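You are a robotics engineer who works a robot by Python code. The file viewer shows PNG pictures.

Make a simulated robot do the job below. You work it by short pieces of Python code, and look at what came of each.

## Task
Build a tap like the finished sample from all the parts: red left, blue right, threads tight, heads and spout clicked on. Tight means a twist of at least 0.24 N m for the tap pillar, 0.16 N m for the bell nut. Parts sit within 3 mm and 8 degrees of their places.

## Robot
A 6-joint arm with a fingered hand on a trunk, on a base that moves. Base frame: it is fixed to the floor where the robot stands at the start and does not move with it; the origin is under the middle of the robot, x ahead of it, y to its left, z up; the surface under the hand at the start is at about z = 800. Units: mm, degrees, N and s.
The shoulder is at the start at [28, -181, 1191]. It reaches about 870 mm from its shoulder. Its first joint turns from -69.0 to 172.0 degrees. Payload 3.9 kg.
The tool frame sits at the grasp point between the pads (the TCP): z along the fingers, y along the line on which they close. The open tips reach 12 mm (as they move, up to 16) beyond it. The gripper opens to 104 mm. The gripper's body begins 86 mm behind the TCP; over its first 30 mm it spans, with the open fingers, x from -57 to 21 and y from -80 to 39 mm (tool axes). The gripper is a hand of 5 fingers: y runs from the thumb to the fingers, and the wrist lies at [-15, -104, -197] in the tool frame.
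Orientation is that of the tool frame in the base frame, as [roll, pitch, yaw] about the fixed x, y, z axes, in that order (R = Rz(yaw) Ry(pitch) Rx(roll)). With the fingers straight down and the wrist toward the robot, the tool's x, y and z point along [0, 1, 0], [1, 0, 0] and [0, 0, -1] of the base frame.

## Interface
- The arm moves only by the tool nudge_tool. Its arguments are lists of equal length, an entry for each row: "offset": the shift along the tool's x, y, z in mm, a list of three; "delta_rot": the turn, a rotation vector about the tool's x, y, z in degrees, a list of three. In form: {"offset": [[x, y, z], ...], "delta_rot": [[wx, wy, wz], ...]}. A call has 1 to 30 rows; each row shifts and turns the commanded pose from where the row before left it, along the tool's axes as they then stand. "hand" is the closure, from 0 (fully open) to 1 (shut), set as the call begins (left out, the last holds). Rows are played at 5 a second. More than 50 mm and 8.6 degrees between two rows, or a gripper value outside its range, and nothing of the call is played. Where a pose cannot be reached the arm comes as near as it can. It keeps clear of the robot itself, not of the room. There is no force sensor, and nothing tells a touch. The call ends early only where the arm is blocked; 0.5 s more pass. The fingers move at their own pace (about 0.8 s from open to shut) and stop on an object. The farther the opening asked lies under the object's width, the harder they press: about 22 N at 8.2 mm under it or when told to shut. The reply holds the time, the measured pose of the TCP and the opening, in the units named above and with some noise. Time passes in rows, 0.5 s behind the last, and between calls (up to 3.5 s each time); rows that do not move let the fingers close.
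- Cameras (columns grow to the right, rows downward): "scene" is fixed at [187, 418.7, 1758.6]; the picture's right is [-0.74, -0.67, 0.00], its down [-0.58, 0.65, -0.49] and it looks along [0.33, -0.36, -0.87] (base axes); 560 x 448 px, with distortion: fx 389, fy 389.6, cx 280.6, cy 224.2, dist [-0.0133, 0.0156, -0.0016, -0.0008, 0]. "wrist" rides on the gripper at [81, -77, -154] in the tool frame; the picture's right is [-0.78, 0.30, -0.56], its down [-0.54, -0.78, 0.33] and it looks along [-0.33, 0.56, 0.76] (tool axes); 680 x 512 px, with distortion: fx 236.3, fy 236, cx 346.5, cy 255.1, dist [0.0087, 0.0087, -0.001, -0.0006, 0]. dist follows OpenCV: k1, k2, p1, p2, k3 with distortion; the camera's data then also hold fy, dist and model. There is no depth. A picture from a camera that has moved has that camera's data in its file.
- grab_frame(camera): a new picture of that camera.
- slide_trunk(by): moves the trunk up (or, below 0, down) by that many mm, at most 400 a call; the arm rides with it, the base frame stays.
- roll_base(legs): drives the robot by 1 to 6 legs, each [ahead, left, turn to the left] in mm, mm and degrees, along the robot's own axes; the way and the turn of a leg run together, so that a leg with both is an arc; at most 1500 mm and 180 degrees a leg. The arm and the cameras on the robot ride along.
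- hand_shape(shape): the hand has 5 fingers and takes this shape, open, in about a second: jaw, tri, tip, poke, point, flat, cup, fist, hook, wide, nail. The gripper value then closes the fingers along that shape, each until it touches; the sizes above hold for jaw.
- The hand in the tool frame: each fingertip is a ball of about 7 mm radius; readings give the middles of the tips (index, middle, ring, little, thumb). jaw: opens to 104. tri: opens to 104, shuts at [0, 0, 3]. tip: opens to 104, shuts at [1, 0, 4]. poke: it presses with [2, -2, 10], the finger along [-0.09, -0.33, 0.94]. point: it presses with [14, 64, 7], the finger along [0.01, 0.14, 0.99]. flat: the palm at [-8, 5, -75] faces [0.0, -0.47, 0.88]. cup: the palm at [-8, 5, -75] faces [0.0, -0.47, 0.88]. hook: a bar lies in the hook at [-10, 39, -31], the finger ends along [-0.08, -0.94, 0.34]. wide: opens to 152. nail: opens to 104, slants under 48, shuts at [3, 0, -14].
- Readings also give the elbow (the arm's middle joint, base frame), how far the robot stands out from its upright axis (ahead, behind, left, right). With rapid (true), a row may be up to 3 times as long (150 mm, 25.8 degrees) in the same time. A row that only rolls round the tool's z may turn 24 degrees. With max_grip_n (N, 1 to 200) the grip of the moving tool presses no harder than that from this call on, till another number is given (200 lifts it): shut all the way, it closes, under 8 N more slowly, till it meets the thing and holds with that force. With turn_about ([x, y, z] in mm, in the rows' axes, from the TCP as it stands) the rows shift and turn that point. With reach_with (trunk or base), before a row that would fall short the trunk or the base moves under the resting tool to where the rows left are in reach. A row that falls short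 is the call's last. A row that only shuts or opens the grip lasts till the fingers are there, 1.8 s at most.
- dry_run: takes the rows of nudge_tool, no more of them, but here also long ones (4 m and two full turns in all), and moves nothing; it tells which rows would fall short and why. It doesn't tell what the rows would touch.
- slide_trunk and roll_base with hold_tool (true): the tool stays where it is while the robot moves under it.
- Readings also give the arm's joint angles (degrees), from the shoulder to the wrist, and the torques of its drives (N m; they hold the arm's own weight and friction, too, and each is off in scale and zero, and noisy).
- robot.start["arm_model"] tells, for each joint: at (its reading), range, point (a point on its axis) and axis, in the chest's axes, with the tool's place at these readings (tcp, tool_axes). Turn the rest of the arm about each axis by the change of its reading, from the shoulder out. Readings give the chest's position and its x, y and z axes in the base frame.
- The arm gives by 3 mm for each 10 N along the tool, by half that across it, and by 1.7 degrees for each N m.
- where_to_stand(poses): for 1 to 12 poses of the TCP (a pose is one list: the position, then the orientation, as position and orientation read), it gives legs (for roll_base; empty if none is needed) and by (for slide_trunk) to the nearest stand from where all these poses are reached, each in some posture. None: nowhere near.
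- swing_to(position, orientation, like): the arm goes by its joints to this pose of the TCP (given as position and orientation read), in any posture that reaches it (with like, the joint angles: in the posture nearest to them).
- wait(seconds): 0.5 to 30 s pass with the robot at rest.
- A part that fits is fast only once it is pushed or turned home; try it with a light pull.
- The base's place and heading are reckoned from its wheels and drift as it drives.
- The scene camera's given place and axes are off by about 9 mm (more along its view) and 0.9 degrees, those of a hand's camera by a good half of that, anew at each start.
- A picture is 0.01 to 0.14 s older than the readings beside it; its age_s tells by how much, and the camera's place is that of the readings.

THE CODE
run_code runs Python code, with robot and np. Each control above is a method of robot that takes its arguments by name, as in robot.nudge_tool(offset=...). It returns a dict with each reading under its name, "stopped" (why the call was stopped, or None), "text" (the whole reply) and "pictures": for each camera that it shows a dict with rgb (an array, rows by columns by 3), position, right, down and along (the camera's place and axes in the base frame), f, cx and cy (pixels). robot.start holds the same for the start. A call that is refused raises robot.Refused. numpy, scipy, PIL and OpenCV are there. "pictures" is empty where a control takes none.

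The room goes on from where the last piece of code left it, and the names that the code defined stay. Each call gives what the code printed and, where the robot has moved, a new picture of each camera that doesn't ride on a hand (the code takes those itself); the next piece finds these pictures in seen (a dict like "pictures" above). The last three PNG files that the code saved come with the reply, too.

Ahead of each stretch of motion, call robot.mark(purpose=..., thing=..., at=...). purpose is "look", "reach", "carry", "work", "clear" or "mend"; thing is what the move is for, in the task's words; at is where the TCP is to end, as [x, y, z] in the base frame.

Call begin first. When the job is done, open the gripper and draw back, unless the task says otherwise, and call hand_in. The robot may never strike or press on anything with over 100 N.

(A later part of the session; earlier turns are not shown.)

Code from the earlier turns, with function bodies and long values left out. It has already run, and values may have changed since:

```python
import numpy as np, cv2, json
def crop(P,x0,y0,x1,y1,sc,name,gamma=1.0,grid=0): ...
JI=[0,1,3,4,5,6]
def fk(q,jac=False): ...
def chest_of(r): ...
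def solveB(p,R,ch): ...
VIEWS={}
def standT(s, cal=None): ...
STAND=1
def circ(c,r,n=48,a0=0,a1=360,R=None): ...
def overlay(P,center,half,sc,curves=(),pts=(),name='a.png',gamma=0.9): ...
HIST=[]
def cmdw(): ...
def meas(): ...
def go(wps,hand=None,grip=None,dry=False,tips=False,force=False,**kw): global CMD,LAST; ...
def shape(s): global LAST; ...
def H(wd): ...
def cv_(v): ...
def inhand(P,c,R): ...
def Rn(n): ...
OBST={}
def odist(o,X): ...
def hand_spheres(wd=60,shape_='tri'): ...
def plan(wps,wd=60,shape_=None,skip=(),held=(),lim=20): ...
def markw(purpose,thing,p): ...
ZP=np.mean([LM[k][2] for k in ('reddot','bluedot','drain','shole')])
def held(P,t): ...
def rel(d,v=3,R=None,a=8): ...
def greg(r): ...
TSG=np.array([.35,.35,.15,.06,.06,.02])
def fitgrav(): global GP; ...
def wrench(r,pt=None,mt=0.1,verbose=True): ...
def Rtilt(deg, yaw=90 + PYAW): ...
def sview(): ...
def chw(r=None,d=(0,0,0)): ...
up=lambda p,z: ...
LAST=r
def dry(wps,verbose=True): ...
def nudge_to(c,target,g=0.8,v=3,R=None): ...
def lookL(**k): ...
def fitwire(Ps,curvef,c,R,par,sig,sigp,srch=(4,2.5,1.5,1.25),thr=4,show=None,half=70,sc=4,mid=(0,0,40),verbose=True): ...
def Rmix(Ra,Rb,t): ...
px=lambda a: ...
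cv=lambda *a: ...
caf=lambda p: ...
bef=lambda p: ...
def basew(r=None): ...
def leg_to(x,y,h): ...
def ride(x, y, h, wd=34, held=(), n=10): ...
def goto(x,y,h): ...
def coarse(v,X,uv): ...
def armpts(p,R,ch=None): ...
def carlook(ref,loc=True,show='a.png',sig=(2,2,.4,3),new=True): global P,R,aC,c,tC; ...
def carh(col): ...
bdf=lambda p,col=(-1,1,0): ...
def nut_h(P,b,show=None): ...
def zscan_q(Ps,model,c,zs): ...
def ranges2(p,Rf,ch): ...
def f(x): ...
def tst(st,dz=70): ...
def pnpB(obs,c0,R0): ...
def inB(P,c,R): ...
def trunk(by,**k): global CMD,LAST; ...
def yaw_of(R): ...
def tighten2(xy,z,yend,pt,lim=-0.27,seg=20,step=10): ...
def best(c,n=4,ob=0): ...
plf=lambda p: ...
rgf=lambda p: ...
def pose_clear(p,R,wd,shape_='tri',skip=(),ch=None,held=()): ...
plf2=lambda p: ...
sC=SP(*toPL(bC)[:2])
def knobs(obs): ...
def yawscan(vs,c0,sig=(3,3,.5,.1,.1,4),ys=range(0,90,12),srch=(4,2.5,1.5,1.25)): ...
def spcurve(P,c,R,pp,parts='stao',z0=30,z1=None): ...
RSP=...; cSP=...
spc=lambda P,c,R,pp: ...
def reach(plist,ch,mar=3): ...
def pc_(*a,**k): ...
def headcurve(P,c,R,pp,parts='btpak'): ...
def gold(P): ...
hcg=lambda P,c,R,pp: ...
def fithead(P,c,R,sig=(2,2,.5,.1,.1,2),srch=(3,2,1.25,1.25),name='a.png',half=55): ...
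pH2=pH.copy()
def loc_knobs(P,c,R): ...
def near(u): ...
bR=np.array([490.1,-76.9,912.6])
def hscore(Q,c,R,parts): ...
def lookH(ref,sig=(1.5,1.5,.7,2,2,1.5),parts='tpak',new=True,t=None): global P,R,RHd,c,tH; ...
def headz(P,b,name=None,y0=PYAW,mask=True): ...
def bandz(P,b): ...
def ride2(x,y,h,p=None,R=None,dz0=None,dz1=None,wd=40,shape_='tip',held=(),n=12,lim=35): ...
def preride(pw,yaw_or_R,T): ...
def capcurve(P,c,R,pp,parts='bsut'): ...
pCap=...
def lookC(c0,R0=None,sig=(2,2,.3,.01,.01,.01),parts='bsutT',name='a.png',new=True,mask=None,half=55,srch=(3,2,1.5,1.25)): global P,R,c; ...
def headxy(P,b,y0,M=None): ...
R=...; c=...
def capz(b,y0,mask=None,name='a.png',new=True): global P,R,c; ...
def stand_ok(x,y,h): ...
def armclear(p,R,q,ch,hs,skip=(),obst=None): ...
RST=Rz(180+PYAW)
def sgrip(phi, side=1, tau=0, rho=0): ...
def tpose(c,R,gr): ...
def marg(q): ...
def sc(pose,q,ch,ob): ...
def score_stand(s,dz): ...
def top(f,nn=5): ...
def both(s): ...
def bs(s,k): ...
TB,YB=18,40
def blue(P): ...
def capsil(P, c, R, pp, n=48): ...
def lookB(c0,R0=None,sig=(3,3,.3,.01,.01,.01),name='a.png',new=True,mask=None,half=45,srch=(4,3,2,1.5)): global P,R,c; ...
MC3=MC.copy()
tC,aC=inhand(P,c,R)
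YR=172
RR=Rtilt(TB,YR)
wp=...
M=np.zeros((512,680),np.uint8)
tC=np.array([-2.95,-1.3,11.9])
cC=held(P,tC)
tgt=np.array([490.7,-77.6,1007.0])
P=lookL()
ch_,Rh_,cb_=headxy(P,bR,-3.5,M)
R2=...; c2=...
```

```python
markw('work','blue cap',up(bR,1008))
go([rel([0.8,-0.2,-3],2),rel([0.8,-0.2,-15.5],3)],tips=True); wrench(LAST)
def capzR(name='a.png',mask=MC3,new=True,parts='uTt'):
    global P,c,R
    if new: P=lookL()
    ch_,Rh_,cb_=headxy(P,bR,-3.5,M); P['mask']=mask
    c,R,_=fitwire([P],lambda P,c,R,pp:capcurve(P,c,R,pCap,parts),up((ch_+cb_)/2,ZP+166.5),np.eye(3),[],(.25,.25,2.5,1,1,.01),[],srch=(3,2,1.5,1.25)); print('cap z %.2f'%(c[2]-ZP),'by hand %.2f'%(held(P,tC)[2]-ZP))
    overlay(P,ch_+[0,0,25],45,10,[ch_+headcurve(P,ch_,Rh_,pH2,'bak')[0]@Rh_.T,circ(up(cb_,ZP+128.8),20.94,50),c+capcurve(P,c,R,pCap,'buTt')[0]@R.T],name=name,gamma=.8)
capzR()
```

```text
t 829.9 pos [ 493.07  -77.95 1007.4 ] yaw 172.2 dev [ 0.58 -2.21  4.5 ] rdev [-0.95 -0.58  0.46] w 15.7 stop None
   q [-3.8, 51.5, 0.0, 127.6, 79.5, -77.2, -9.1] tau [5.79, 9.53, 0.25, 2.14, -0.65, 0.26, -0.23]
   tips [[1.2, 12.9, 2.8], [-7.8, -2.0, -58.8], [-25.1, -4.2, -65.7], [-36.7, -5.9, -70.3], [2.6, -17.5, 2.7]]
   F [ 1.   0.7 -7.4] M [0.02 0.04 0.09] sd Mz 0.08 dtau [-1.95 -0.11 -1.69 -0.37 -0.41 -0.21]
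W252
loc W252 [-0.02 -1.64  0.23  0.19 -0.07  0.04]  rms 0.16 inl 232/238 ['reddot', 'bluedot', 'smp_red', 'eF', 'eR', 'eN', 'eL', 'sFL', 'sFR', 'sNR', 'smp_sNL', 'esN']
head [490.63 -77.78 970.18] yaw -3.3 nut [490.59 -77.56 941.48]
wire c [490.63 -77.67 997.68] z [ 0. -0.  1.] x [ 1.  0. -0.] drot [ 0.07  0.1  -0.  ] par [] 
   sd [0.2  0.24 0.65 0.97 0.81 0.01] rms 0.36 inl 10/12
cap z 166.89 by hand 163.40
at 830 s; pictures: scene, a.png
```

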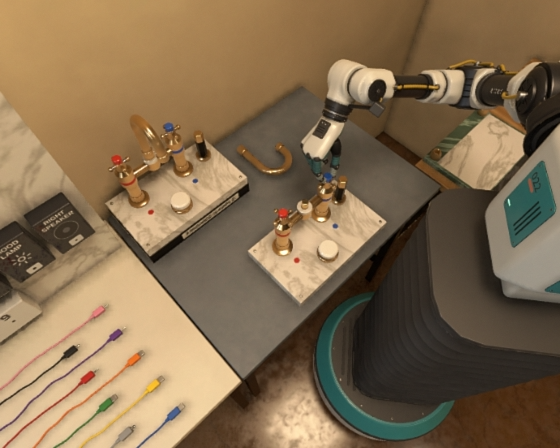

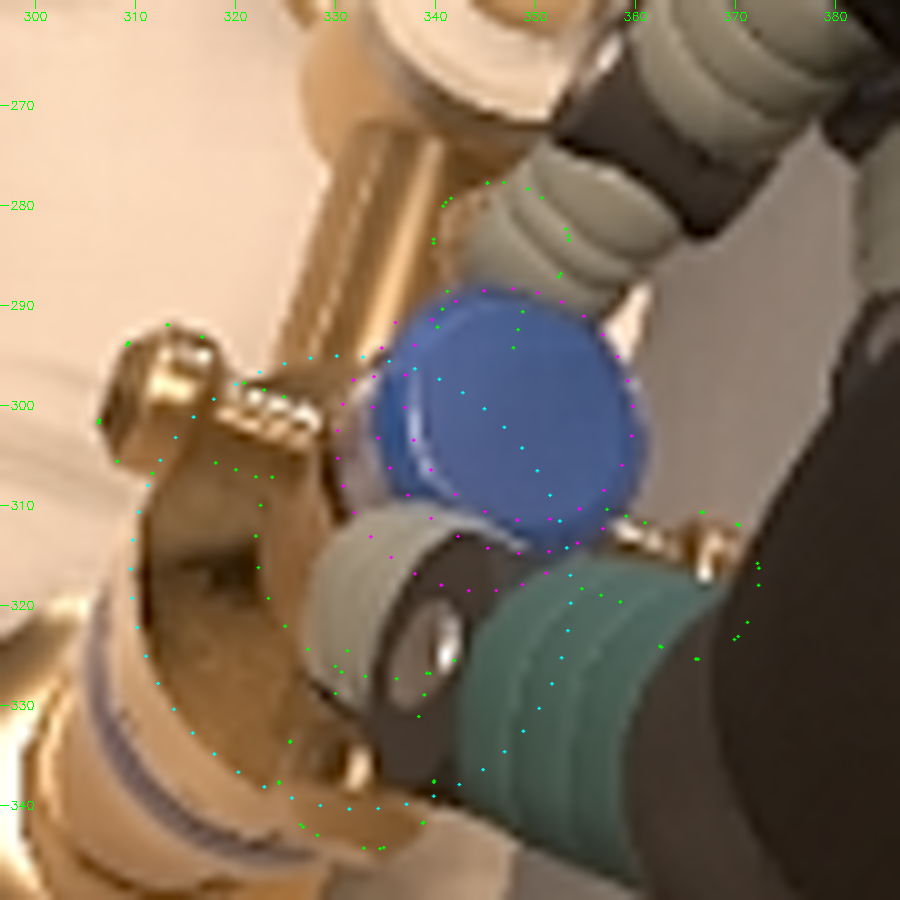

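```python
markw('clear','blue cap',up(bR,1050))
go([rel([0,0,3.5],4)]); wrench(LAST)
go([(None,2)],hand=H(38),tips=True)
wp=[rel([0,0,22],12),rel([8,6,44],16)]; plan(wp,38,'tip',lim=10)
if dry(wp):
    go(wp); wrench(LAST); M=np.zeros((512,680),np.uint8); M[318:,324:]=1; capzR(mask=M,parts='buTt')
OBST['postR']=('c',np.array([490.1,-76.9]),12,ZP+179)
```

```text
t 830.7 pos [ 492.96  -78.65 1009.3 ] yaw 172.2 dev [ 0.47 -2.91  2.9 ] rdev [-0.84 -0.49  0.43] w 14.2 stop None
   q [-4.0, 52.1, 0.0, 128.0, 79.7, -76.9, -8.6] tau [7.17, 9.76, 0.32, 3.67, -0.34, 0.52, -0.04]
   F [-0.2 -0.5 -0.7] M [-0.   -0.02 -0.01] sd Mz 0.07 dtau [-0.53  0.07 -0.12 -0.05 -0.16 -0.02]
t 832.4 pos [ 493.07  -78.45 1009.1 ] yaw 172.2 dev [ 0.57 -2.71  2.7 ] rdev [-0.84 -0.49  0.43] w 38.1 stop None
   q [-4.0, 52.0, 0.0, 127.9, 79.7, -76.9, -8.7] tau [7.26, 10.36, 0.33, 3.88, -0.3, 0.65, -0.05]
   tips [[-0.5, 25.9, 4.4], [-7.7, -3.5, -48.9], [-24.9, -6.2, -55.2], [-37.2, -8.1, -62.8], [0.2, -26.5, 2.3]]
model q min [ -4.  54. 128.  82. -77.  -8.] max [  1.  57. 129.  86. -74.  -5.] bad []
clear postR/tip 8@0
4 rows
4 every row is in reach
t 834.5 pos [ 499.58  -71.45 1051.3 ] yaw 172.2 dev [-0.91 -1.72  0.9 ] rdev [-0.84 -0.49  0.43] w 38.1 stop None
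   q [1.7, 55.5, 0.0, 129.5, 84.3, -79.1, -3.9] tau [8.23, 10.24, 0.39, 3.27, -0.41, 0.66, -0.02]
   F [-0.1 -0.6  0.7] M [-0.01 -0.04 -0.02] sd Mz 0.08 dtau [-0.13  0.23  0.16 -0.08 -0.05  0.  ]
W253
loc W253 [ 0.09 -0.84  0.99  0.15 -0.   -0.02]  rms 0.18 inl 199/203 ['reddot', 'bluedot', 'eF', 'eR', 'eN', 'eL', 'sFL', 'sFR', 'sNR', 'sNL']
head [490.78 -77.91 970.19] yaw -4.1 nut [490.88 -77.91 941.48]
wire c [490.67 -77.87 996.47] z [-0.01 -0.    1.  ] x [ 1.   -0.    0.01] drot [ 0.22 -0.86  0.  ] par [] 
   sd [0.19 0.23 1.09 0.84 0.81 0.01] rms 0.35 inl 18/19
cap z 165.69 by hand 207.90
at 835 s; pictures: scene, a.png
```

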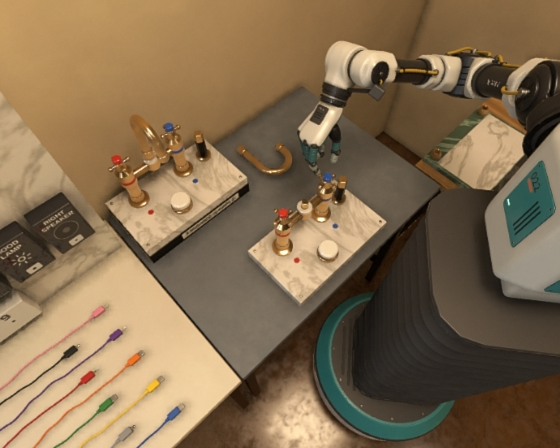

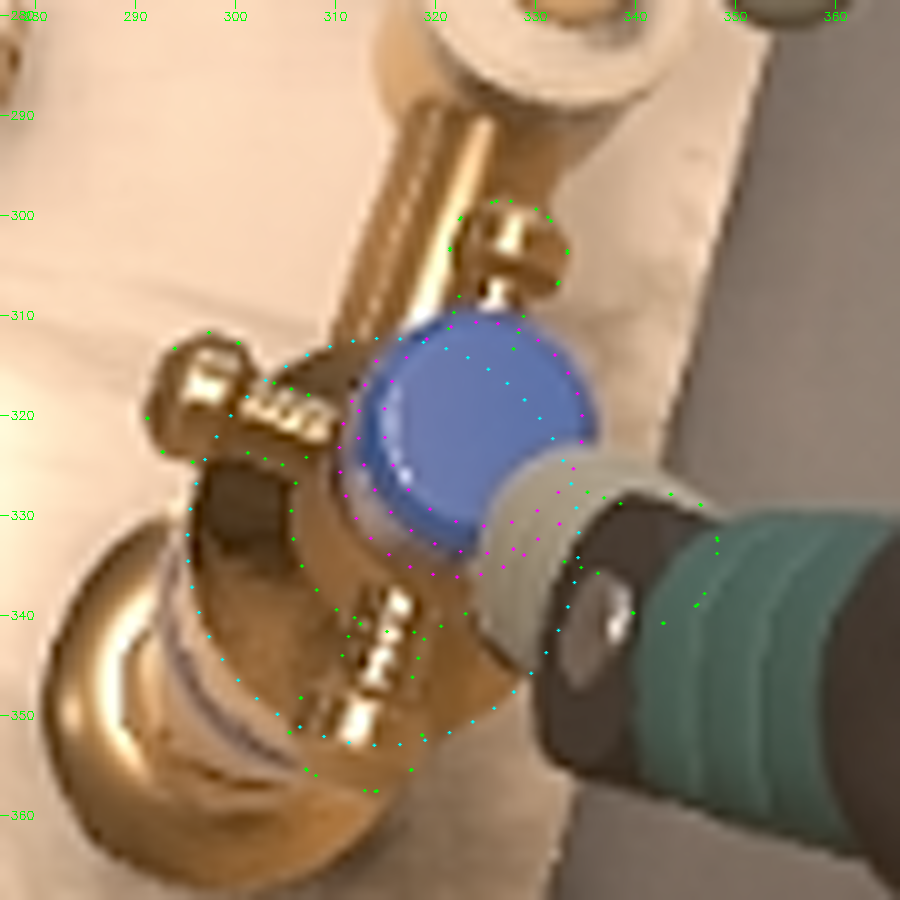

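```python
def spcurve2(P,c,R,pp,parts='stao',z0=30,z1=None,a0=4,a1=176):
    r,rs,ls,Ls,Ra,so,ro,lo=pp; cam=R.T@(P['position']-c); X=[];T=[]
    def sil(p,t,rad):
        v=cam-p; v=v-(v*t).sum(1)[:,None]*t; D=np.linalg.norm(v,axis=1)[:,None]; v=v/D; n=np.cross(t,v); k=np.clip(rad/D,0,.95)
        for s in (1,-1): X.append(p+rad*(k*v+s*np.sqrt(1-k*k)*n)); T.append(t)
    def ring(p,t,rad,a0,a1,n):
        v=cam-p; v-=(v@t)*t; v/=np.linalg.norm(v); u=np.cross(t,v); a=np.radians(np.linspace(a0,a1,n))[:,None]; X.append(p+rad*(np.cos(a)*v+np.sin(a)*u)); T.append(-np.sin(a)*v+np.cos(a)*u)
    ez=np.array([0,0,1.]); line=lambda z,x=0:(np.c_[x+0*z,0*z,z],np.tile(ez,(len(z),1)))
    arc=lambda a:(np.c_[Ra-Ra*np.cos(a),0*a,Ls+Ra*np.sin(a)],np.c_[np.sin(a),0*a,np.cos(a)])
    if 's' in parts: sil(*line(np.linspace(2,21,8)),rs); ring(np.zeros(3),ez,rs,-70,70,12); ring(ez*ls,ez,rs,-60,60,8)
    if 't' in parts: sil(*line(np.linspace(z0,z1 or Ls,18)),r)
    if 'a' in parts: sil(*arc(np.radians(np.linspace(a0,a1,36))),r)
    if 'o' in parts:
        sil(*line(Ls-so-np.linspace(.15,.85,5)*lo,2*Ra),ro); ring(np.array([2*Ra,0,Ls-so-lo]),ez,ro,-70,70,10); ring(np.array([2*Ra,0,Ls-so]),ez,ro,-60,60,8)
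    return np.concatenate(X),np.concatenate(T)
pS2=np.array([10.89,13.44,25.38,103.85,47.59,12,12.3,15.8]); sols={}
for v in ['W245','W214','W44','W39','W12','W225','W246','W249']:
    try:
        print(v); c_,R_,pp=fitwire([cv_(v)],spcurve2,cSP,RSP,pS2,(3,3,.5,.5,.5,2),(.2,.2,.5,1,.5,2,.3,1),srch=(4,2.5,1.5,1.25),show=v+'.png' if v in('W245','W214') else None,half=75,sc=6,mid=(45,0,80)); sols[v]=(c_,R_,pp)
    except Exception as e: print('  ',e)
```

```text
W245
wire c [837.1  -96.5  815.72] z [-1.    0.06 -0.03] x [-0.06 -1.    0.01] drot [-0.04 -0.08 -0.05] par [ 10.89  13.46  25.51 103.99  47.47  13.21  12.48  16.36] 
   sd [0.6  0.24 0.49 0.44 0.43 0.18 0.08 0.17 0.43 0.59 0.17 0.46 0.24 0.42] rms 0.13 inl 110/111
W214
wire c [835.98 -97.64 815.46] z [-1.    0.06 -0.03] x [-0.06 -1.    0.02] drot [-0.31 -0.04 -0.08] par [ 10.83  13.4   25.34 103.81  47.13  14.03  12.68  15.21] 
   sd [0.93 0.42 0.43 0.26 0.22 0.26 0.06 0.1  0.48 0.75 0.24 0.86 0.2  0.52] rms 0.15 inl 123/127
W44
wire c [837.49 -96.13 815.7 ] z [-1.    0.06 -0.02] x [-0.06 -1.    0.01] drot [ 0.25  0.14 -0.1 ] par [ 10.82  13.41  25.38 104.02  47.42  13.7   12.59  15.94] 
   sd [0.67 0.28 0.42 0.24 0.25 0.17 0.06 0.11 0.31 0.56 0.3  0.34 0.25 0.32] rms 0.15 inl 117/122
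W39
wire c [835.31 -95.09 815.61] z [-1.    0.06 -0.02] x [-0.06 -1.    0.01] drot [0.28 0.06 0.37] par [ 10.94  13.44  25.38 104.11  47.48  13.28  12.29  15.99] 
   sd [1.13 0.65 0.48 0.27 0.28 0.44 0.06 0.2  0.5  0.95 0.37 0.43 0.24 0.32] rms 0.12 inl 92/92
W12
wire c [837.19 -96.   815.75] z [-1.    0.06 -0.02] x [-0.06 -1.    0.01] drot [0.2  0.19 0.28] par [ 10.92  13.49  25.46 103.98  47.42  13.79  12.59  15.61] 
   sd [0.72 0.24 0.45 0.41 0.36 0.19 0.08 0.11 0.43 0.69 0.28 0.44 0.26 0.34] rms 0.12 inl 63/66
W225
wire c [836.44 -95.93 815.54] z [-1.    0.06 -0.03] x [-0.06 -1.    0.02] drot [-0.09 -0.04 -0.01] par [ 10.87  13.44  24.85 103.77  47.21  13.26  12.32  16.14] 
   sd [0.3  0.34 0.46 0.46 0.41 0.3  0.06 0.09 0.24 0.58 0.23 0.66 0.29 0.18] rms 0.12 inl 64/67
W246
wire c [838.21 -97.21 815.73] z [-1.    0.07 -0.03] x [-0.07 -1.    0.01] drot [-0.01 -0.09 -0.2 ] par [ 10.88  13.41  25.68 103.76  47.57  12.03  12.29  17.25] 
   sd [0.29 0.14 0.48 0.48 0.44 0.23 0.09 0.06 0.32 0.9  0.22 1.03 0.24 0.25] rms 0.11 inl 30/31
W249
wire c [839.78 -96.84 815.76] z [-1.    0.07 -0.02] x [-0.07 -1.    0.01] drot [-0.02  0.24 -0.13] par [ 10.9   13.41  25.21 104.44  47.73  13.16  12.32  16.09] 
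   sd [0.15 0.13 0.48 0.49 0.42 0.13 0.06 0.09 0.32 0.62 0.19 0.62 0.29 0.31] rms 0.13 inl 76/77
at 835 s; pictures: W245.png, W214.png
```

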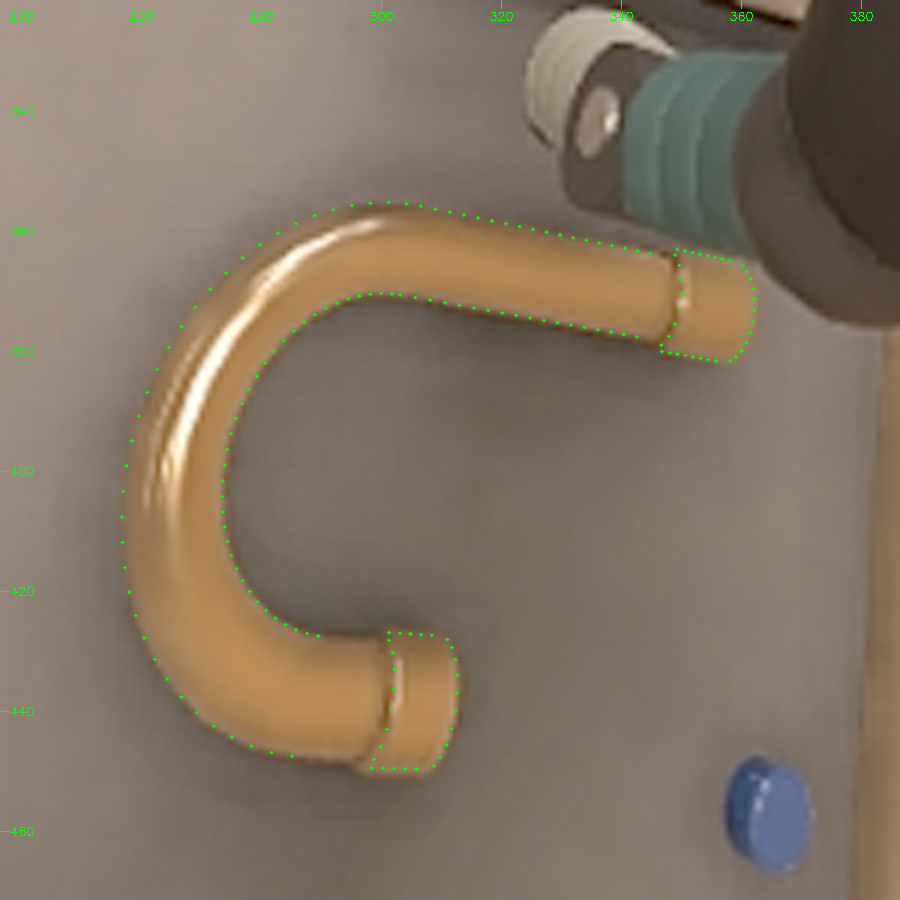

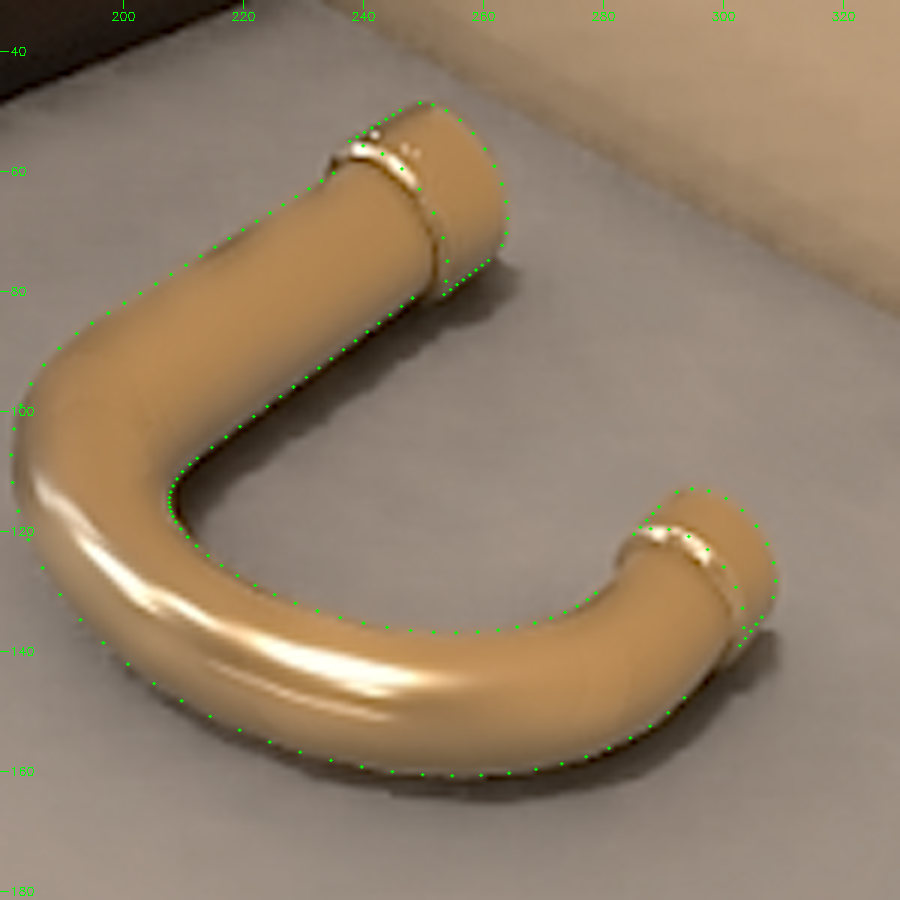

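```python
pS2=np.array([10.88,13.44,25.4,104.0,47.45,13.5,12.5,15.9]); Ls,Ra=104.0,47.45
sp2=lambda parts='stao',**k:(lambda P,c,R,pp:spcurve2(P,c,R,pS2,parts,**k))
for v in ['W101','W103','W23','W159','W245','W3']:
    c_,R_,_=fitwire([cv_(v)],sp2(),up(sC,sC[2]+122.7),RST,[],(1,1,2,.3,.3,2),[],srch=(4,2.5,1.5,1.25),verbose=False,show='a.png' if v=='W101' else None,half=130,sc=4,mid=(45,0,80)); print(v,(c_-sC).round(1),'yaw %.1f'%(yaw_of(R_)-180))
cSP,RSP=sols['W245'][:2]
GR=(86,1,8,0); gr=sgrip(*GR); pk,Rk=tpose(cSP,RSP,gr); print(pk,yaw_of(Rk),Rk.round(2), cSP+RSP@[Ra,0,Ls+Ra])
skp=['table']+['sp%d'%i for i in range(10)]
for g in ((86,1,8,0),(90,1,8,0),(80,1,8,0),(90,1,5,0),(80,1,10,0)):
    print(g,pose_clear(*tpose(cSP,RSP,sgrip(*g)),40,'tri',skip=skp))
```

```text
W101 [  0.6   0.4 122.7] yaw -3.8
W103 [  1.    1.2 123. ] yaw -4.1
W23 [ -0.4   0.4 123. ] yaw -3.4
W159 [  0.6   0.3 121.4] yaw -3.7
W245 [ -0.2  -0.  123.8] yaw -3.7
W3 [  0.1   0.5 122.3] yaw -3.8
[ 683.14 -131.47  816.28] 82.57665692835464 [[ 0.13  0.99  0.04]
 [ 0.98 -0.13  0.12]
 [ 0.13  0.03 -0.99]] [ 682.99 -134.28  812.36]
(86, 1, 8, 0) ([3.0, 16.0, 83.0, -9.0, -55.0, 52.0], [(28, 'headR', 'fore'), (32, 'spray', 'fore'), (43, 'bellR', 'fore')])
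(90, 1, 8, 0) ([3.0, 17.0, 84.0, -5.0, -54.0, 48.0], [(37, 'spray', 'fore'), (39, 'headR', 'fore'), (53, 'bellR', 'fore')])
(80, 1, 8, 0) ([5.0, 14.0, 82.0, -14.0, -57.0, 59.0], [(13, 'headR', 'fore'), (28, 'bellR', 'fore'), (28, 'spray', 'fore')])
(90, 1, 5, 0) ([4.0, 16.0, 83.0, -8.0, -56.0, 47.0], [(30, 'headR', 'fore'), (35, 'spray', 'fore'), (45, 'bellR', 'fore')])
(80, 1, 10, 0) ([4.0, 14.0, 82.0, -12.0, -56.0, 60.0], [(18, 'headR', 'fore'), (28, 'spray', 'fore'), (33, 'bellR', 'fore')])
at 835 s; pictures: a.png
```

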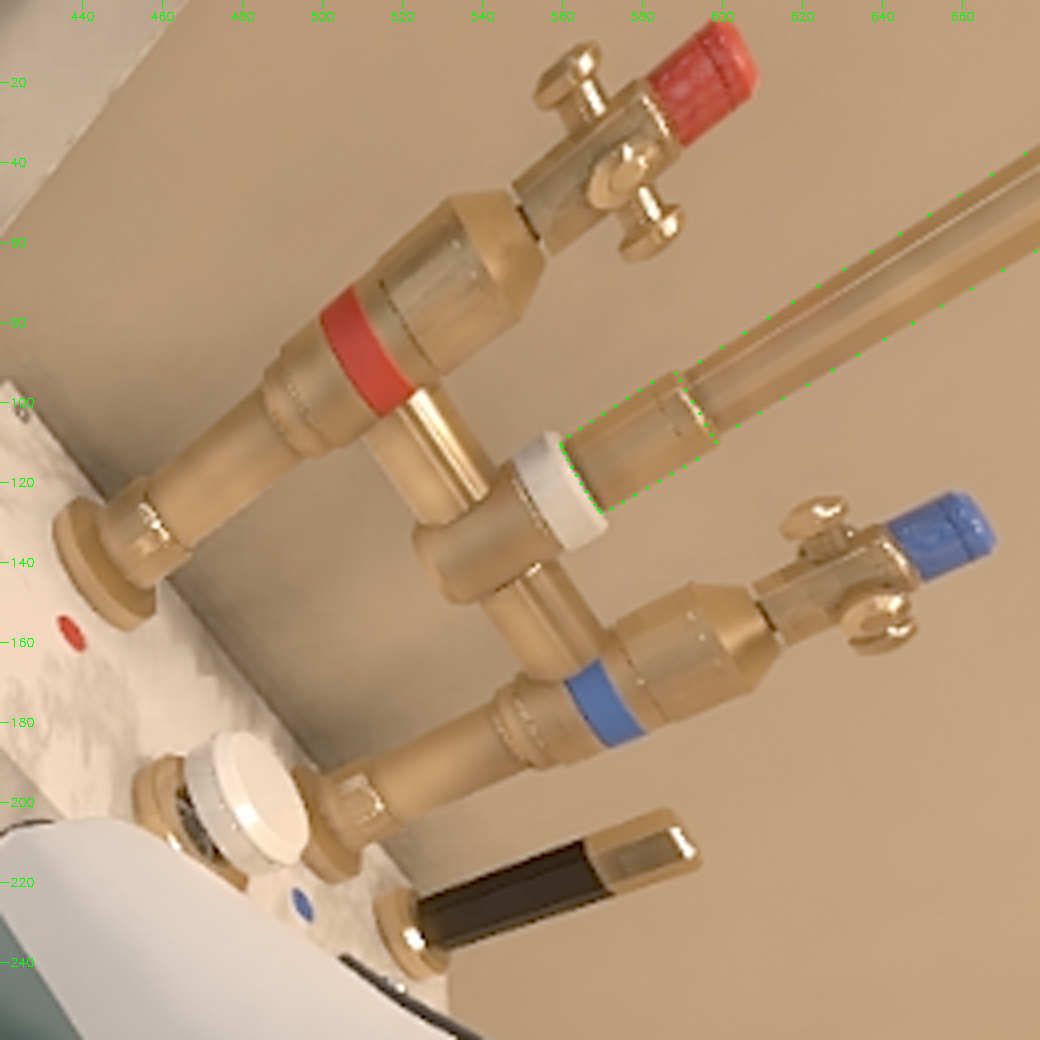

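```python
GR=(88,1,7,0); gr=sgrip(*GR); pk,Rk=tpose(cSP,RSP,gr); p,Rc=cmdw()
wp=[(np.array([585,-50,1035.]),Rmix(Rc,Rk,.28),32,8.4),(np.array([665,-110,945.]),Rmix(Rc,Rk,.8),35,8.4),(pk+[0,-1,38],Rk,22,8)]
Q=plan(wp,60,'tri',lim=30); print(np.round(Q)[::3].astype(int).tolist())
if dry(wp):
    markw('reach','spout',pk); shape('tri'); go(wp,hand=H(42),tips=True)
    P=lookL(); c,R,_=fitwire([P],sp2(),cSP,RSP,[],(3,3,.4,.2,.2,2),[],srch=(4,2.5,1.5,1.25),show='a.png',half=130,sc=4,mid=(45,0,90)); cS1,RS1=c,R
```

```text
model q min [  2.  18.  91.  -5. -85.   0.] max [  9.  51. 126.  77. -62.  49.] bad []
clear sp4/tip 21@13, sp6/tip 23@13, sp5/tip 24@13, sp7/tip 24@13, sp3/tip 27@13, sp8/tip 28@13
14 rows
[[3, 51, 126, 77, -79, 0], [6, 39, 120, 52, -82, 13], [2, 33, 115, 30, -77, 26], [2, 25, 106, 11, -72, 37], [2, 20, 95, -1, -65, 45]]
14 every row is in reach
tri 92.6 [[7.3, 56.3, 4.2], [-8.9, 52.2, 3.8], [-24.9, -6.4, -55.0], [-36.3, -9.6, -62.4], [-0.2, -58.8, 2.1]] None
t 839.4 pos [ 683.32 -139.    857.6 ] yaw 85.1 dev [ 0.35 -4.95  3.29] rdev [-1.25 -0.32  0.5 ] w 41.4 stop None
   q [2.5, 18.3, 0.0, 92.4, -5.9, -63.1, 48.1] tau [9.55, 7.27, 0.26, 6.24, -1.12, 0.62, -0.06]
   tips [[8.4, 27.6, 4.3], [-9.2, 27.6, 4.2], [-24.9, -6.4, -55.0], [-35.8, -7.2, -62.2], [0.2, -27.8, 3.4]]
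W254
loc W254 [-1.26 -0.1  -0.63 -0.03 -0.13 -0.03]  rms 0.20 inl 34/39 ['esR']
wire c [839.16 -96.   815.4 ] z [-1.    0.06 -0.03] x [-0.06 -1.    0.01] drot [0.05 0.   0.09] par [] 
   sd [0.16 0.15 0.22 0.17 0.15 0.11] rms 0.11 inl 97/99
at 839 s; pictures: scene, a.png
```

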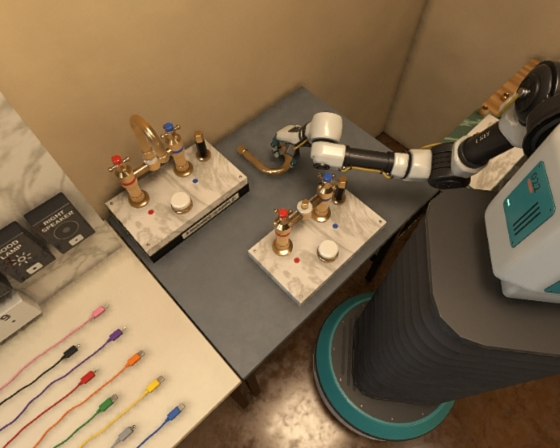

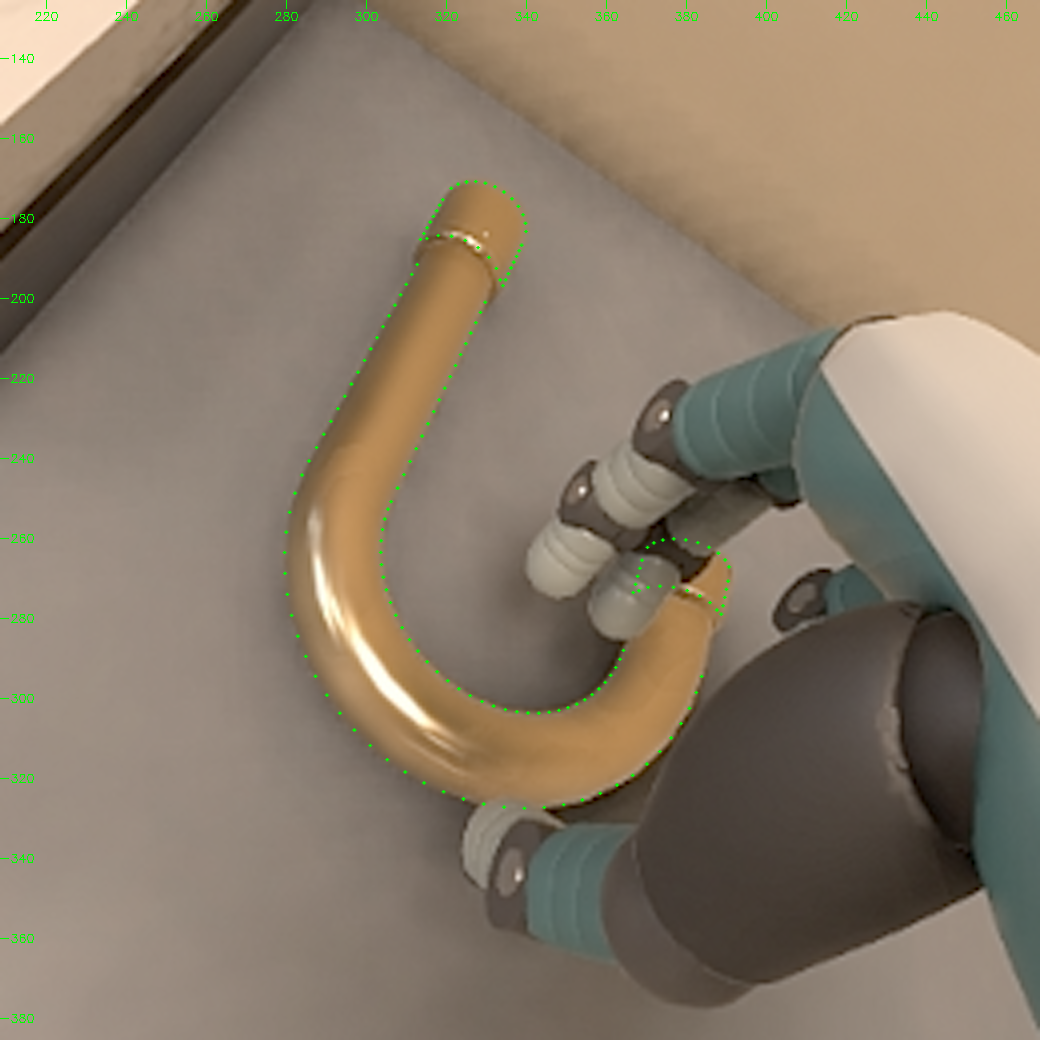

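```python
def to_pose(P,pt,Rt,v=6,a=8,g=1.0):
    pc,Rc=cmdw(); pm,Rm=P['tw']; d=pt-pm; d[:2]*=g; return (pc+d,Rt@Rm.T@Rc,v,a)
pk,Rk=tpose(cS1,RS1,gr); pk=pk-[0,0,1.3]; print(pk,P['tw'][0])
w=to_pose(P,pk,Rk,6,g=.95); wp=[(w[0]+[0,0,18],w[1],14,8),w]; plan(wp,42,'tri',skip=skp,lim=40); go(wp,tips=True); wrench(LAST)
P=lookL(); c,R,_=fitwire([P],sp2(),cS1,RS1,[],(3,3,.4,.2,.2,2),[],srch=(4,2.5,1.5,1.25),show='a.png',half=130,sc=4,mid=(45,0,90)); cS1,RS1=c,R
pk,Rk=tpose(cS1,RS1,gr); print('tool - ideal',P['tw'][0]-pk,'in tool',Rk.T@(P['tw'][0]-pk),P['tw'][0],meas()[0])
```

```text
[ 685.09 -132.79  814.68] [ 683.61 -136.39  857.75]
model q min [  3.  16.  82.  -7. -60.  49.] max [  4.  17.  89.  -6. -54.  50.] bad []
clear spray/fore 30@4, headR/fore 31@4
5 rows
t 840.8 pos [ 685.68 -135.73  816.9 ] yaw 84.6 dev [ 1.29 -5.11  5.65] rdev [-0.77 -0.82  0.44] w 41.4 stop None
   q [3.2, 16.3, 0.0, 84.0, -7.9, -54.8, 49.9] tau [6.76, 0.84, 0.32, 4.82, -1.51, 0.69, 0.02]
   tips [[8.4, 27.6, 4.3], [-9.2, 27.6, 4.2], [-24.9, -6.4, -55.0], [-35.8, -7.2, -62.2], [0.2, -27.8, 3.4]]
   F [ 1.5  1.4 -5.3] M [-0.29 -0.39 -0.28] sd Mz 0.07 dtau [-3.05 -5.14 -1.7  -0.36  0.05  0.03]
W255
loc W255 [-1.51  0.51 -0.71 -0.02 -0.11 -0.08]  rms 0.16 inl 28/36 ['esN', 'esR']
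wire c [838.17 -95.56 814.99] z [-1.    0.06 -0.03] x [-0.06 -1.    0.01] drot [ 0.09 -0.07  0.06] par [] 
   sd [0.17 0.13 0.22 0.17 0.14 0.1 ] rms 0.12 inl 91/91
tool - ideal [ 0.93 -1.53  0.4 ] in tool [-1.38  1.09 -0.53] [ 685.07 -134.04  815.73] [ 685.68 -135.73  816.9 ]
at 841 s; pictures: scene, a.png
```

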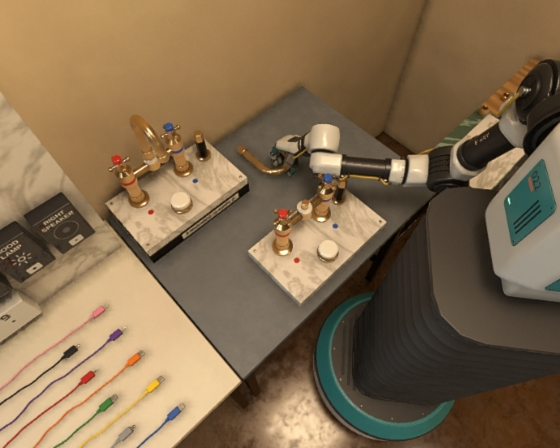

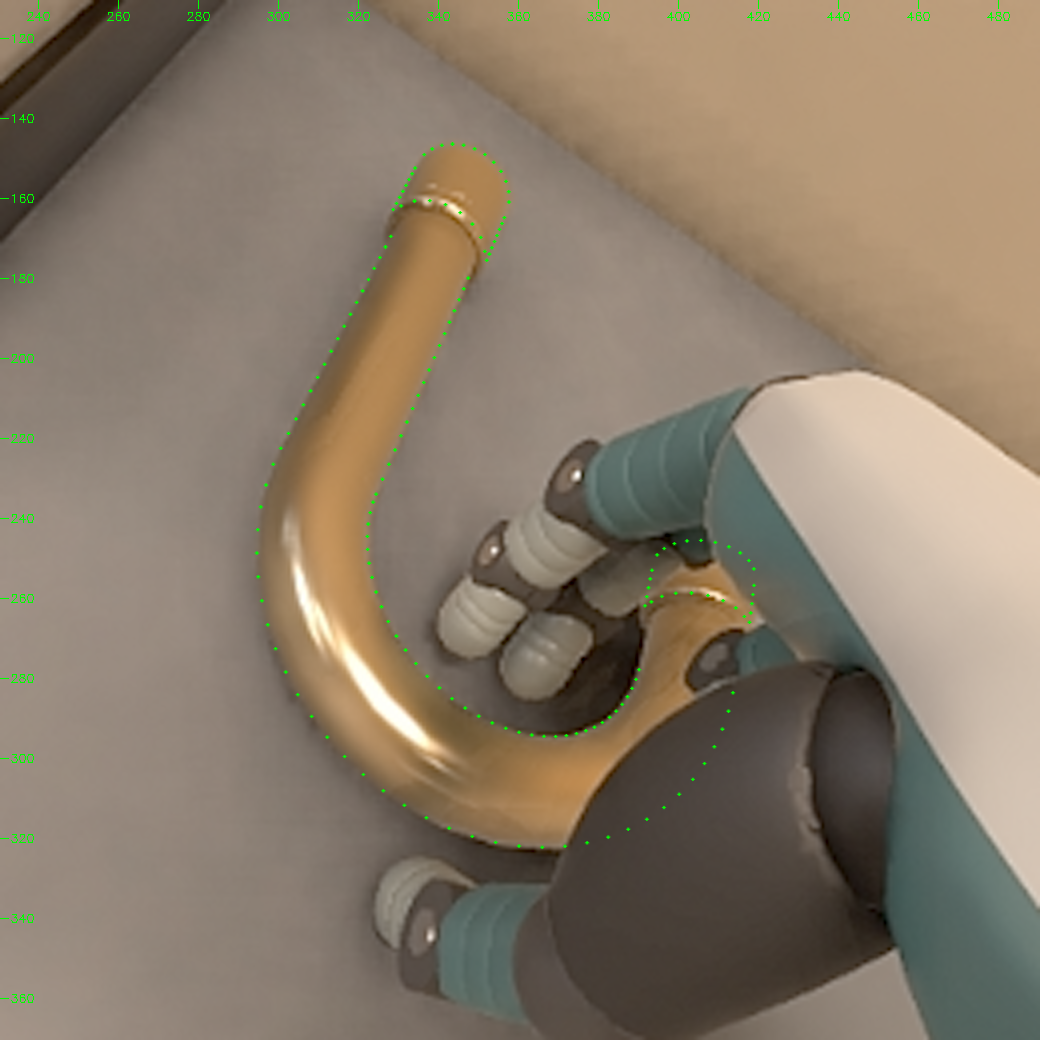

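```python
S=sview(); q=np.array(LAST['joint angles'])[JI]; ch=chw(); pt=np.array(fk(q,True)[3])@ch[1].T+ch[0]; print(pt.round())
L_=[pt[i]+(pt[i+1]-pt[i])*np.linspace(0,1,15)[:,None] for i in (1,2,3,4)]
overlay(S,(365,175),90,7,L_+[circ(up(bR,ZP+178.3),11,20),circ(np.array([485.5,-149.1,927.5]),13,20)],name='a.png',gamma=.8)
r=robot.wait(seconds=0.5) if False else None
for h in HIST[-3:]: print(h[2]['joint torques'],h[2]['elbow'] if 'elbow' in h[2] else '')
print(list(LAST.keys()))
```

```text
[[ 149. -173. 1342.]
 [ 190. -230. 1342.]
 [ 283. -277. 1026.]
 [ 367. -230.  993.]
 [ 570. -161. 1010.]
 [ 605. -160.  967.]]
[8.23, 10.24, 0.39, 3.27, -0.41, 0.66, -0.02] [396.8, -418.3, 1157.4]
[9.55, 7.27, 0.26, 6.24, -1.12, 0.62, -0.06] [303.9, -276.2, 1029.4]
[6.76, 0.84, 0.32, 4.82, -1.51, 0.69, 0.02] [297.7, -263.5, 1027.0]
['stopped', 'text', 'time_s', 'position', 'orientation', 'width', 'shape', 'fingertips', 'joint angles', 'joint torques', 'elbow', "joints allow a turn about the tool's z of", 'trunk travel left (down, up)', 'robot x, y, heading', 'stands out', 'chest position', 'chest axes', 'pictures']
at 841 s; pictures: a.png
```

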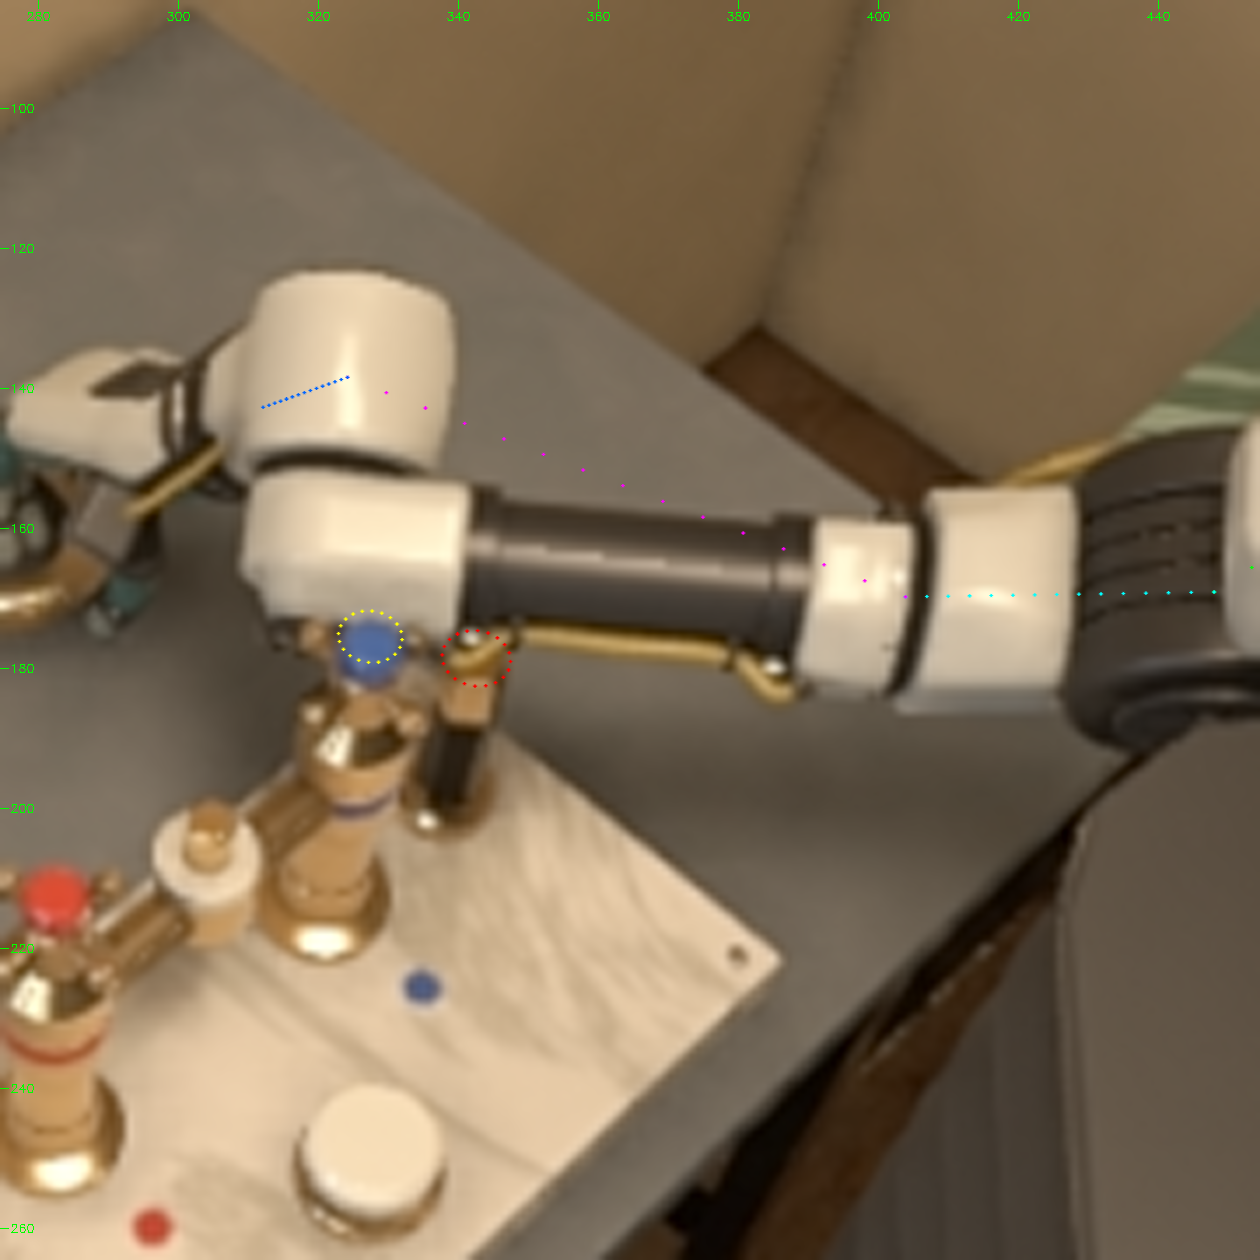

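```python
am=robot.start['arm_model']; print(am if len(str(am))<2500 else str(am)[:2500])
_,_,J,_=fk(q,True); ax=(J[3:]/200).T@ch[1].T; print(ax.round(3))
for t in (0,50,100,150,200,230): print(t,(pt[3]+t*ax[3]*np.sign(ax[3]@(pt[4]-pt[3]))).round())
d=np.array(LAST['joint torques'])[JI]-greg(LAST)@GP; print(d)
for cp in ([515,-90,985],[490,-105,985],[500,-85,1000],[485,-149,927]):
    A=np.cross(ax,(np.array(cp,float)-pt)/1000)[:4]; f,res,_,_=np.linalg.lstsq(A/TSG[:4,None],d[:4]/TSG[:4],rcond=None); print(cp,'force by arm',f.round(1),res)
```

```text
{'at': [42.16, 50.69, 0.0, 131.2, -120.96, 115.71, -145.68], 'range': [[-66.0, 170.0], [-23.0, 147.0], [0.0, 0.0], [2.0, 144.0], [-164.0, 164.0], [-115.0, 115.0], [-172.0, 172.0]], 'point': [[38.8, -107.8, 1.4], [38.8, -177.5, 1.6], [81.0, -254.5, -44.8], [201.7, -434.0, -132.8], [252.7, -401.8, -51.2], [283.5, -245.3, 93.2], [319.6, -245.6, 51.7]], 'axis': [[-0.0002, -1.0, 0.0032], [-0.7406, -0.002, -0.6719], [0.0, 0.0, 0.0], [-0.5201, -0.6315, 0.5751], [0.277, 0.5122, 0.813], [-0.4253, 0.8241, -0.3742], [0.6561, -0.0041, -0.7546]], 'slides': [False, False, False, False, False, False, False], 'tcp': [401.5, -231.3, -96.3], 'tool_axes': [[0.0003, 1.0, -0.0052], [0.9976, 0.0001, 0.0698], [0.0698, -0.0052, -0.9975]]}
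[[ 0.58 -0.81 -0.  ]
 [-0.81 -0.58 -0.06]
 [ 0.55 -0.79  0.28]
 [ 0.83  0.56 -0.04]
 [ 0.53 -0.75  0.41]
 [ 0.64  0.03 -0.77]]
0 [ 367. -230.  993.]
50 [ 408. -202.  991.]
100 [ 450. -175.  989.]
150 [ 491. -147.  987.]
200 [ 532. -119.  985.]
230 [ 557. -102.  983.]
[-3.05 -5.14 -1.7  -0.36  0.05  0.03]
[515, -90, 985] force by arm [-6.3 10.  -9.5] [0.34]
[490, -105, 985] force by arm [ -6.5   9.8 -10.1] [0.06]
[500, -85, 1000] force by arm [-6.9  8.9 -8.7] [16.56]
[485, -149, 927] force by arm [ -1.8   3.3 -10. ] [144.37]
at 841 s; pictures: none, as the robot has not moved
```

```python
def arm_spheres(p,R,q,ch):
    _,_,J,pt=fk(q,True); pt=np.array(pt)@ch[1].T+ch[0]; ax=(J[3:]/200).T@ch[1].T; a4=ax[3]*np.sign(ax[3]@(pt[4]-pt[3])); e=pt[3]+a4*(a4@(pt[4]-pt[3])); u=(pt[4]-e)/np.linalg.norm(pt[4]-e)
    X=[];rr=[];nm=[]
    for a,b,r_,n_,k in ((pt[1],pt[2],55,'upper',7),(pt[2],pt[3],50,'elbow',5),(pt[3],pt[3]+30*a4,38,'fore0',3),(pt[3]+30*a4,e-45*a4,30,'fore',14),(e-45*a4,e+8*a4,35,'housing',7),(e-15*u,pt[4]+12*u,41,'j5',8),(pt[4],np.array(p)+R@[-15,-70,-150],42,'wrist',6)):
        X.append(a+(b-a)*np.linspace(0,1,k)[:,None]); rr+=[r_]*k; nm+=[n_]*k
    return np.concatenate(X),rr,nm
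def all_spheres(p,R,q,ch,hs):
    X,rr,nm=arm_spheres(p,R,q,ch); return np.r_[np.array(p)+np.array([s[:3] for s in hs],float)@R.T,X],np.array([s[3] for s in hs]+rr),[s[4] for s in hs]+nm
def pose_clear(p,R,wd,shape_='tri',skip=(),ch=None,held=()):
    ch=ch or chw(); q=solveB(p,R,ch)
    if q is None: return None
    X,rr,nm=all_spheres(p,R,q,ch,hand_spheres(wd,shape_)+list(held)); o=[]
    for k,ob in OBST.items():
        if k in skip: continue
        d=odist(ob,X)-rr; j=d.argmin(); o.append((round(d[j]),k,nm[j]))
    return q.round().tolist(),sorted(o)[:3]
def clearance(poses,Q,wd=60,shape_='tri',skip=(),ch=None,lim=25,held=()):
    ch=ch or chest_of(LAST); best={}; hs=hand_spheres(wd,shape_)+list(held); Rs,ts=standT(STAND)
    for i,((p,R),q) in enumerate(zip(poses,Q)):
        X,rr,nm=all_spheres(p,R,q,ch,hs); X=X@Rs.T+ts
        for k,o in OBST.items():
            if k in skip: continue
            d=odist(o,X)-rr
            for j in np.argsort(d)[:6]:
                if d[j]<lim and d[j]<best.get((k,nm[j]),(1e9,))[0]: best[(k,nm[j])]=(round(d[j]),i)
    print('clear',', '.join('%s/%s %d@%d'%(k[0],k[1],v[0],v[1]) for k,v in sorted(best.items(),key=lambda a:a[1])))
X,rr,nm=arm_spheres(*meas(),q,ch); S=cv_([v for v in VIEWS if v[0]=='S'][-1]); cs_=[]
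for x,r_ in zip(X,rr):
    v=(x-S['position'])/np.linalg.norm(x-S['position']); e1=np.cross(v,[0,0,1]); e1/=np.linalg.norm(e1); e2=np.cross(v,e1); a=np.linspace(0,6.28,24)[:,None]; cs_.append(x+r_*(np.cos(a)*e1+np.sin(a)*e2))
overlay(S,(365,175),90,6,[np.concatenate(cs_)],name='a.png',gamma=.8)
print('now',pose_clear(*meas(),42,skip=skp))
for g in ((88,1,7,0),(94,1,7,0),(98,1,7,0),(102,1,7,0),(90,1,12,0),(94,1,10,0),(97,1,10,0),(94,1,7,5),(94,1,10,4)):
    p_,R_=tpose(cS1,RS1,sgrip(*g)); print(g,pose_clear(p_-[0,0,1.5],R_,42,skip=skp))
```

```text
now ([3.0, 16.0, 83.0, -8.0, -54.0, 50.0], [(-21, 'headR', 'j5'), (-12, 'bellR', 'j5'), (-4, 'brB', 'j5')])
(88, 1, 7, 0) ([4.0, 16.0, 83.0, -8.0, -54.0, 50.0], [(-23, 'headR', 'j5'), (-14, 'bellR', 'j5'), (-6, 'brB', 'j5')])
(94, 1, 7, 0) ([3.0, 18.0, 84.0, -2.0, -53.0, 43.0], [(-12, 'headR', 'j5'), (-3, 'bellR', 'j5'), (5, 'brB', 'j5')])
(98, 1, 7, 0) ([2.0, 20.0, 85.0, 2.0, -51.0, 38.0], [(-3, 'headR', 'j5'), (7, 'bellR', 'j5'), (14, 'brB', 'j5')])
(102, 1, 7, 0) ([2.0, 21.0, 85.0, 7.0, -50.0, 33.0], [(6, 'headR', 'j5'), (17, 'bellR', 'j5'), (23, 'postR', 'j5')])
(90, 1, 12, 0) ([2.0, 19.0, 84.0, -1.0, -50.0, 49.0], [(-10, 'headR', 'j5'), (-2, 'bellR', 'j5'), (5, 'brB', 'j5')])
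(94, 1, 10, 0) ([2.0, 19.0, 85.0, 2.0, -51.0, 43.0], [(-5, 'headR', 'j5'), (4, 'bellR', 'j5'), (11, 'brB', 'j5')])
(97, 1, 10, 0) ([1.0, 21.0, 85.0, 5.0, -50.0, 40.0], [(2, 'headR', 'j5'), (11, 'bellR', 'j5'), (19, 'brB', 'j5')])
(94, 1, 7, 5) ([5.0, 19.0, 83.0, 4.0, -58.0, 39.0], [(2, 'headR', 'j5'), (15, 'bellR', 'j5'), (19, 'postR', 'j5')])
(94, 1, 10, 4) ([4.0, 20.0, 84.0, 6.0, -55.0, 40.0], [(4, 'headR', 'j5'), (17, 'bellR', 'j5'), (21, 'postR', 'j5')])
at 841 s; pictures: a.png
```

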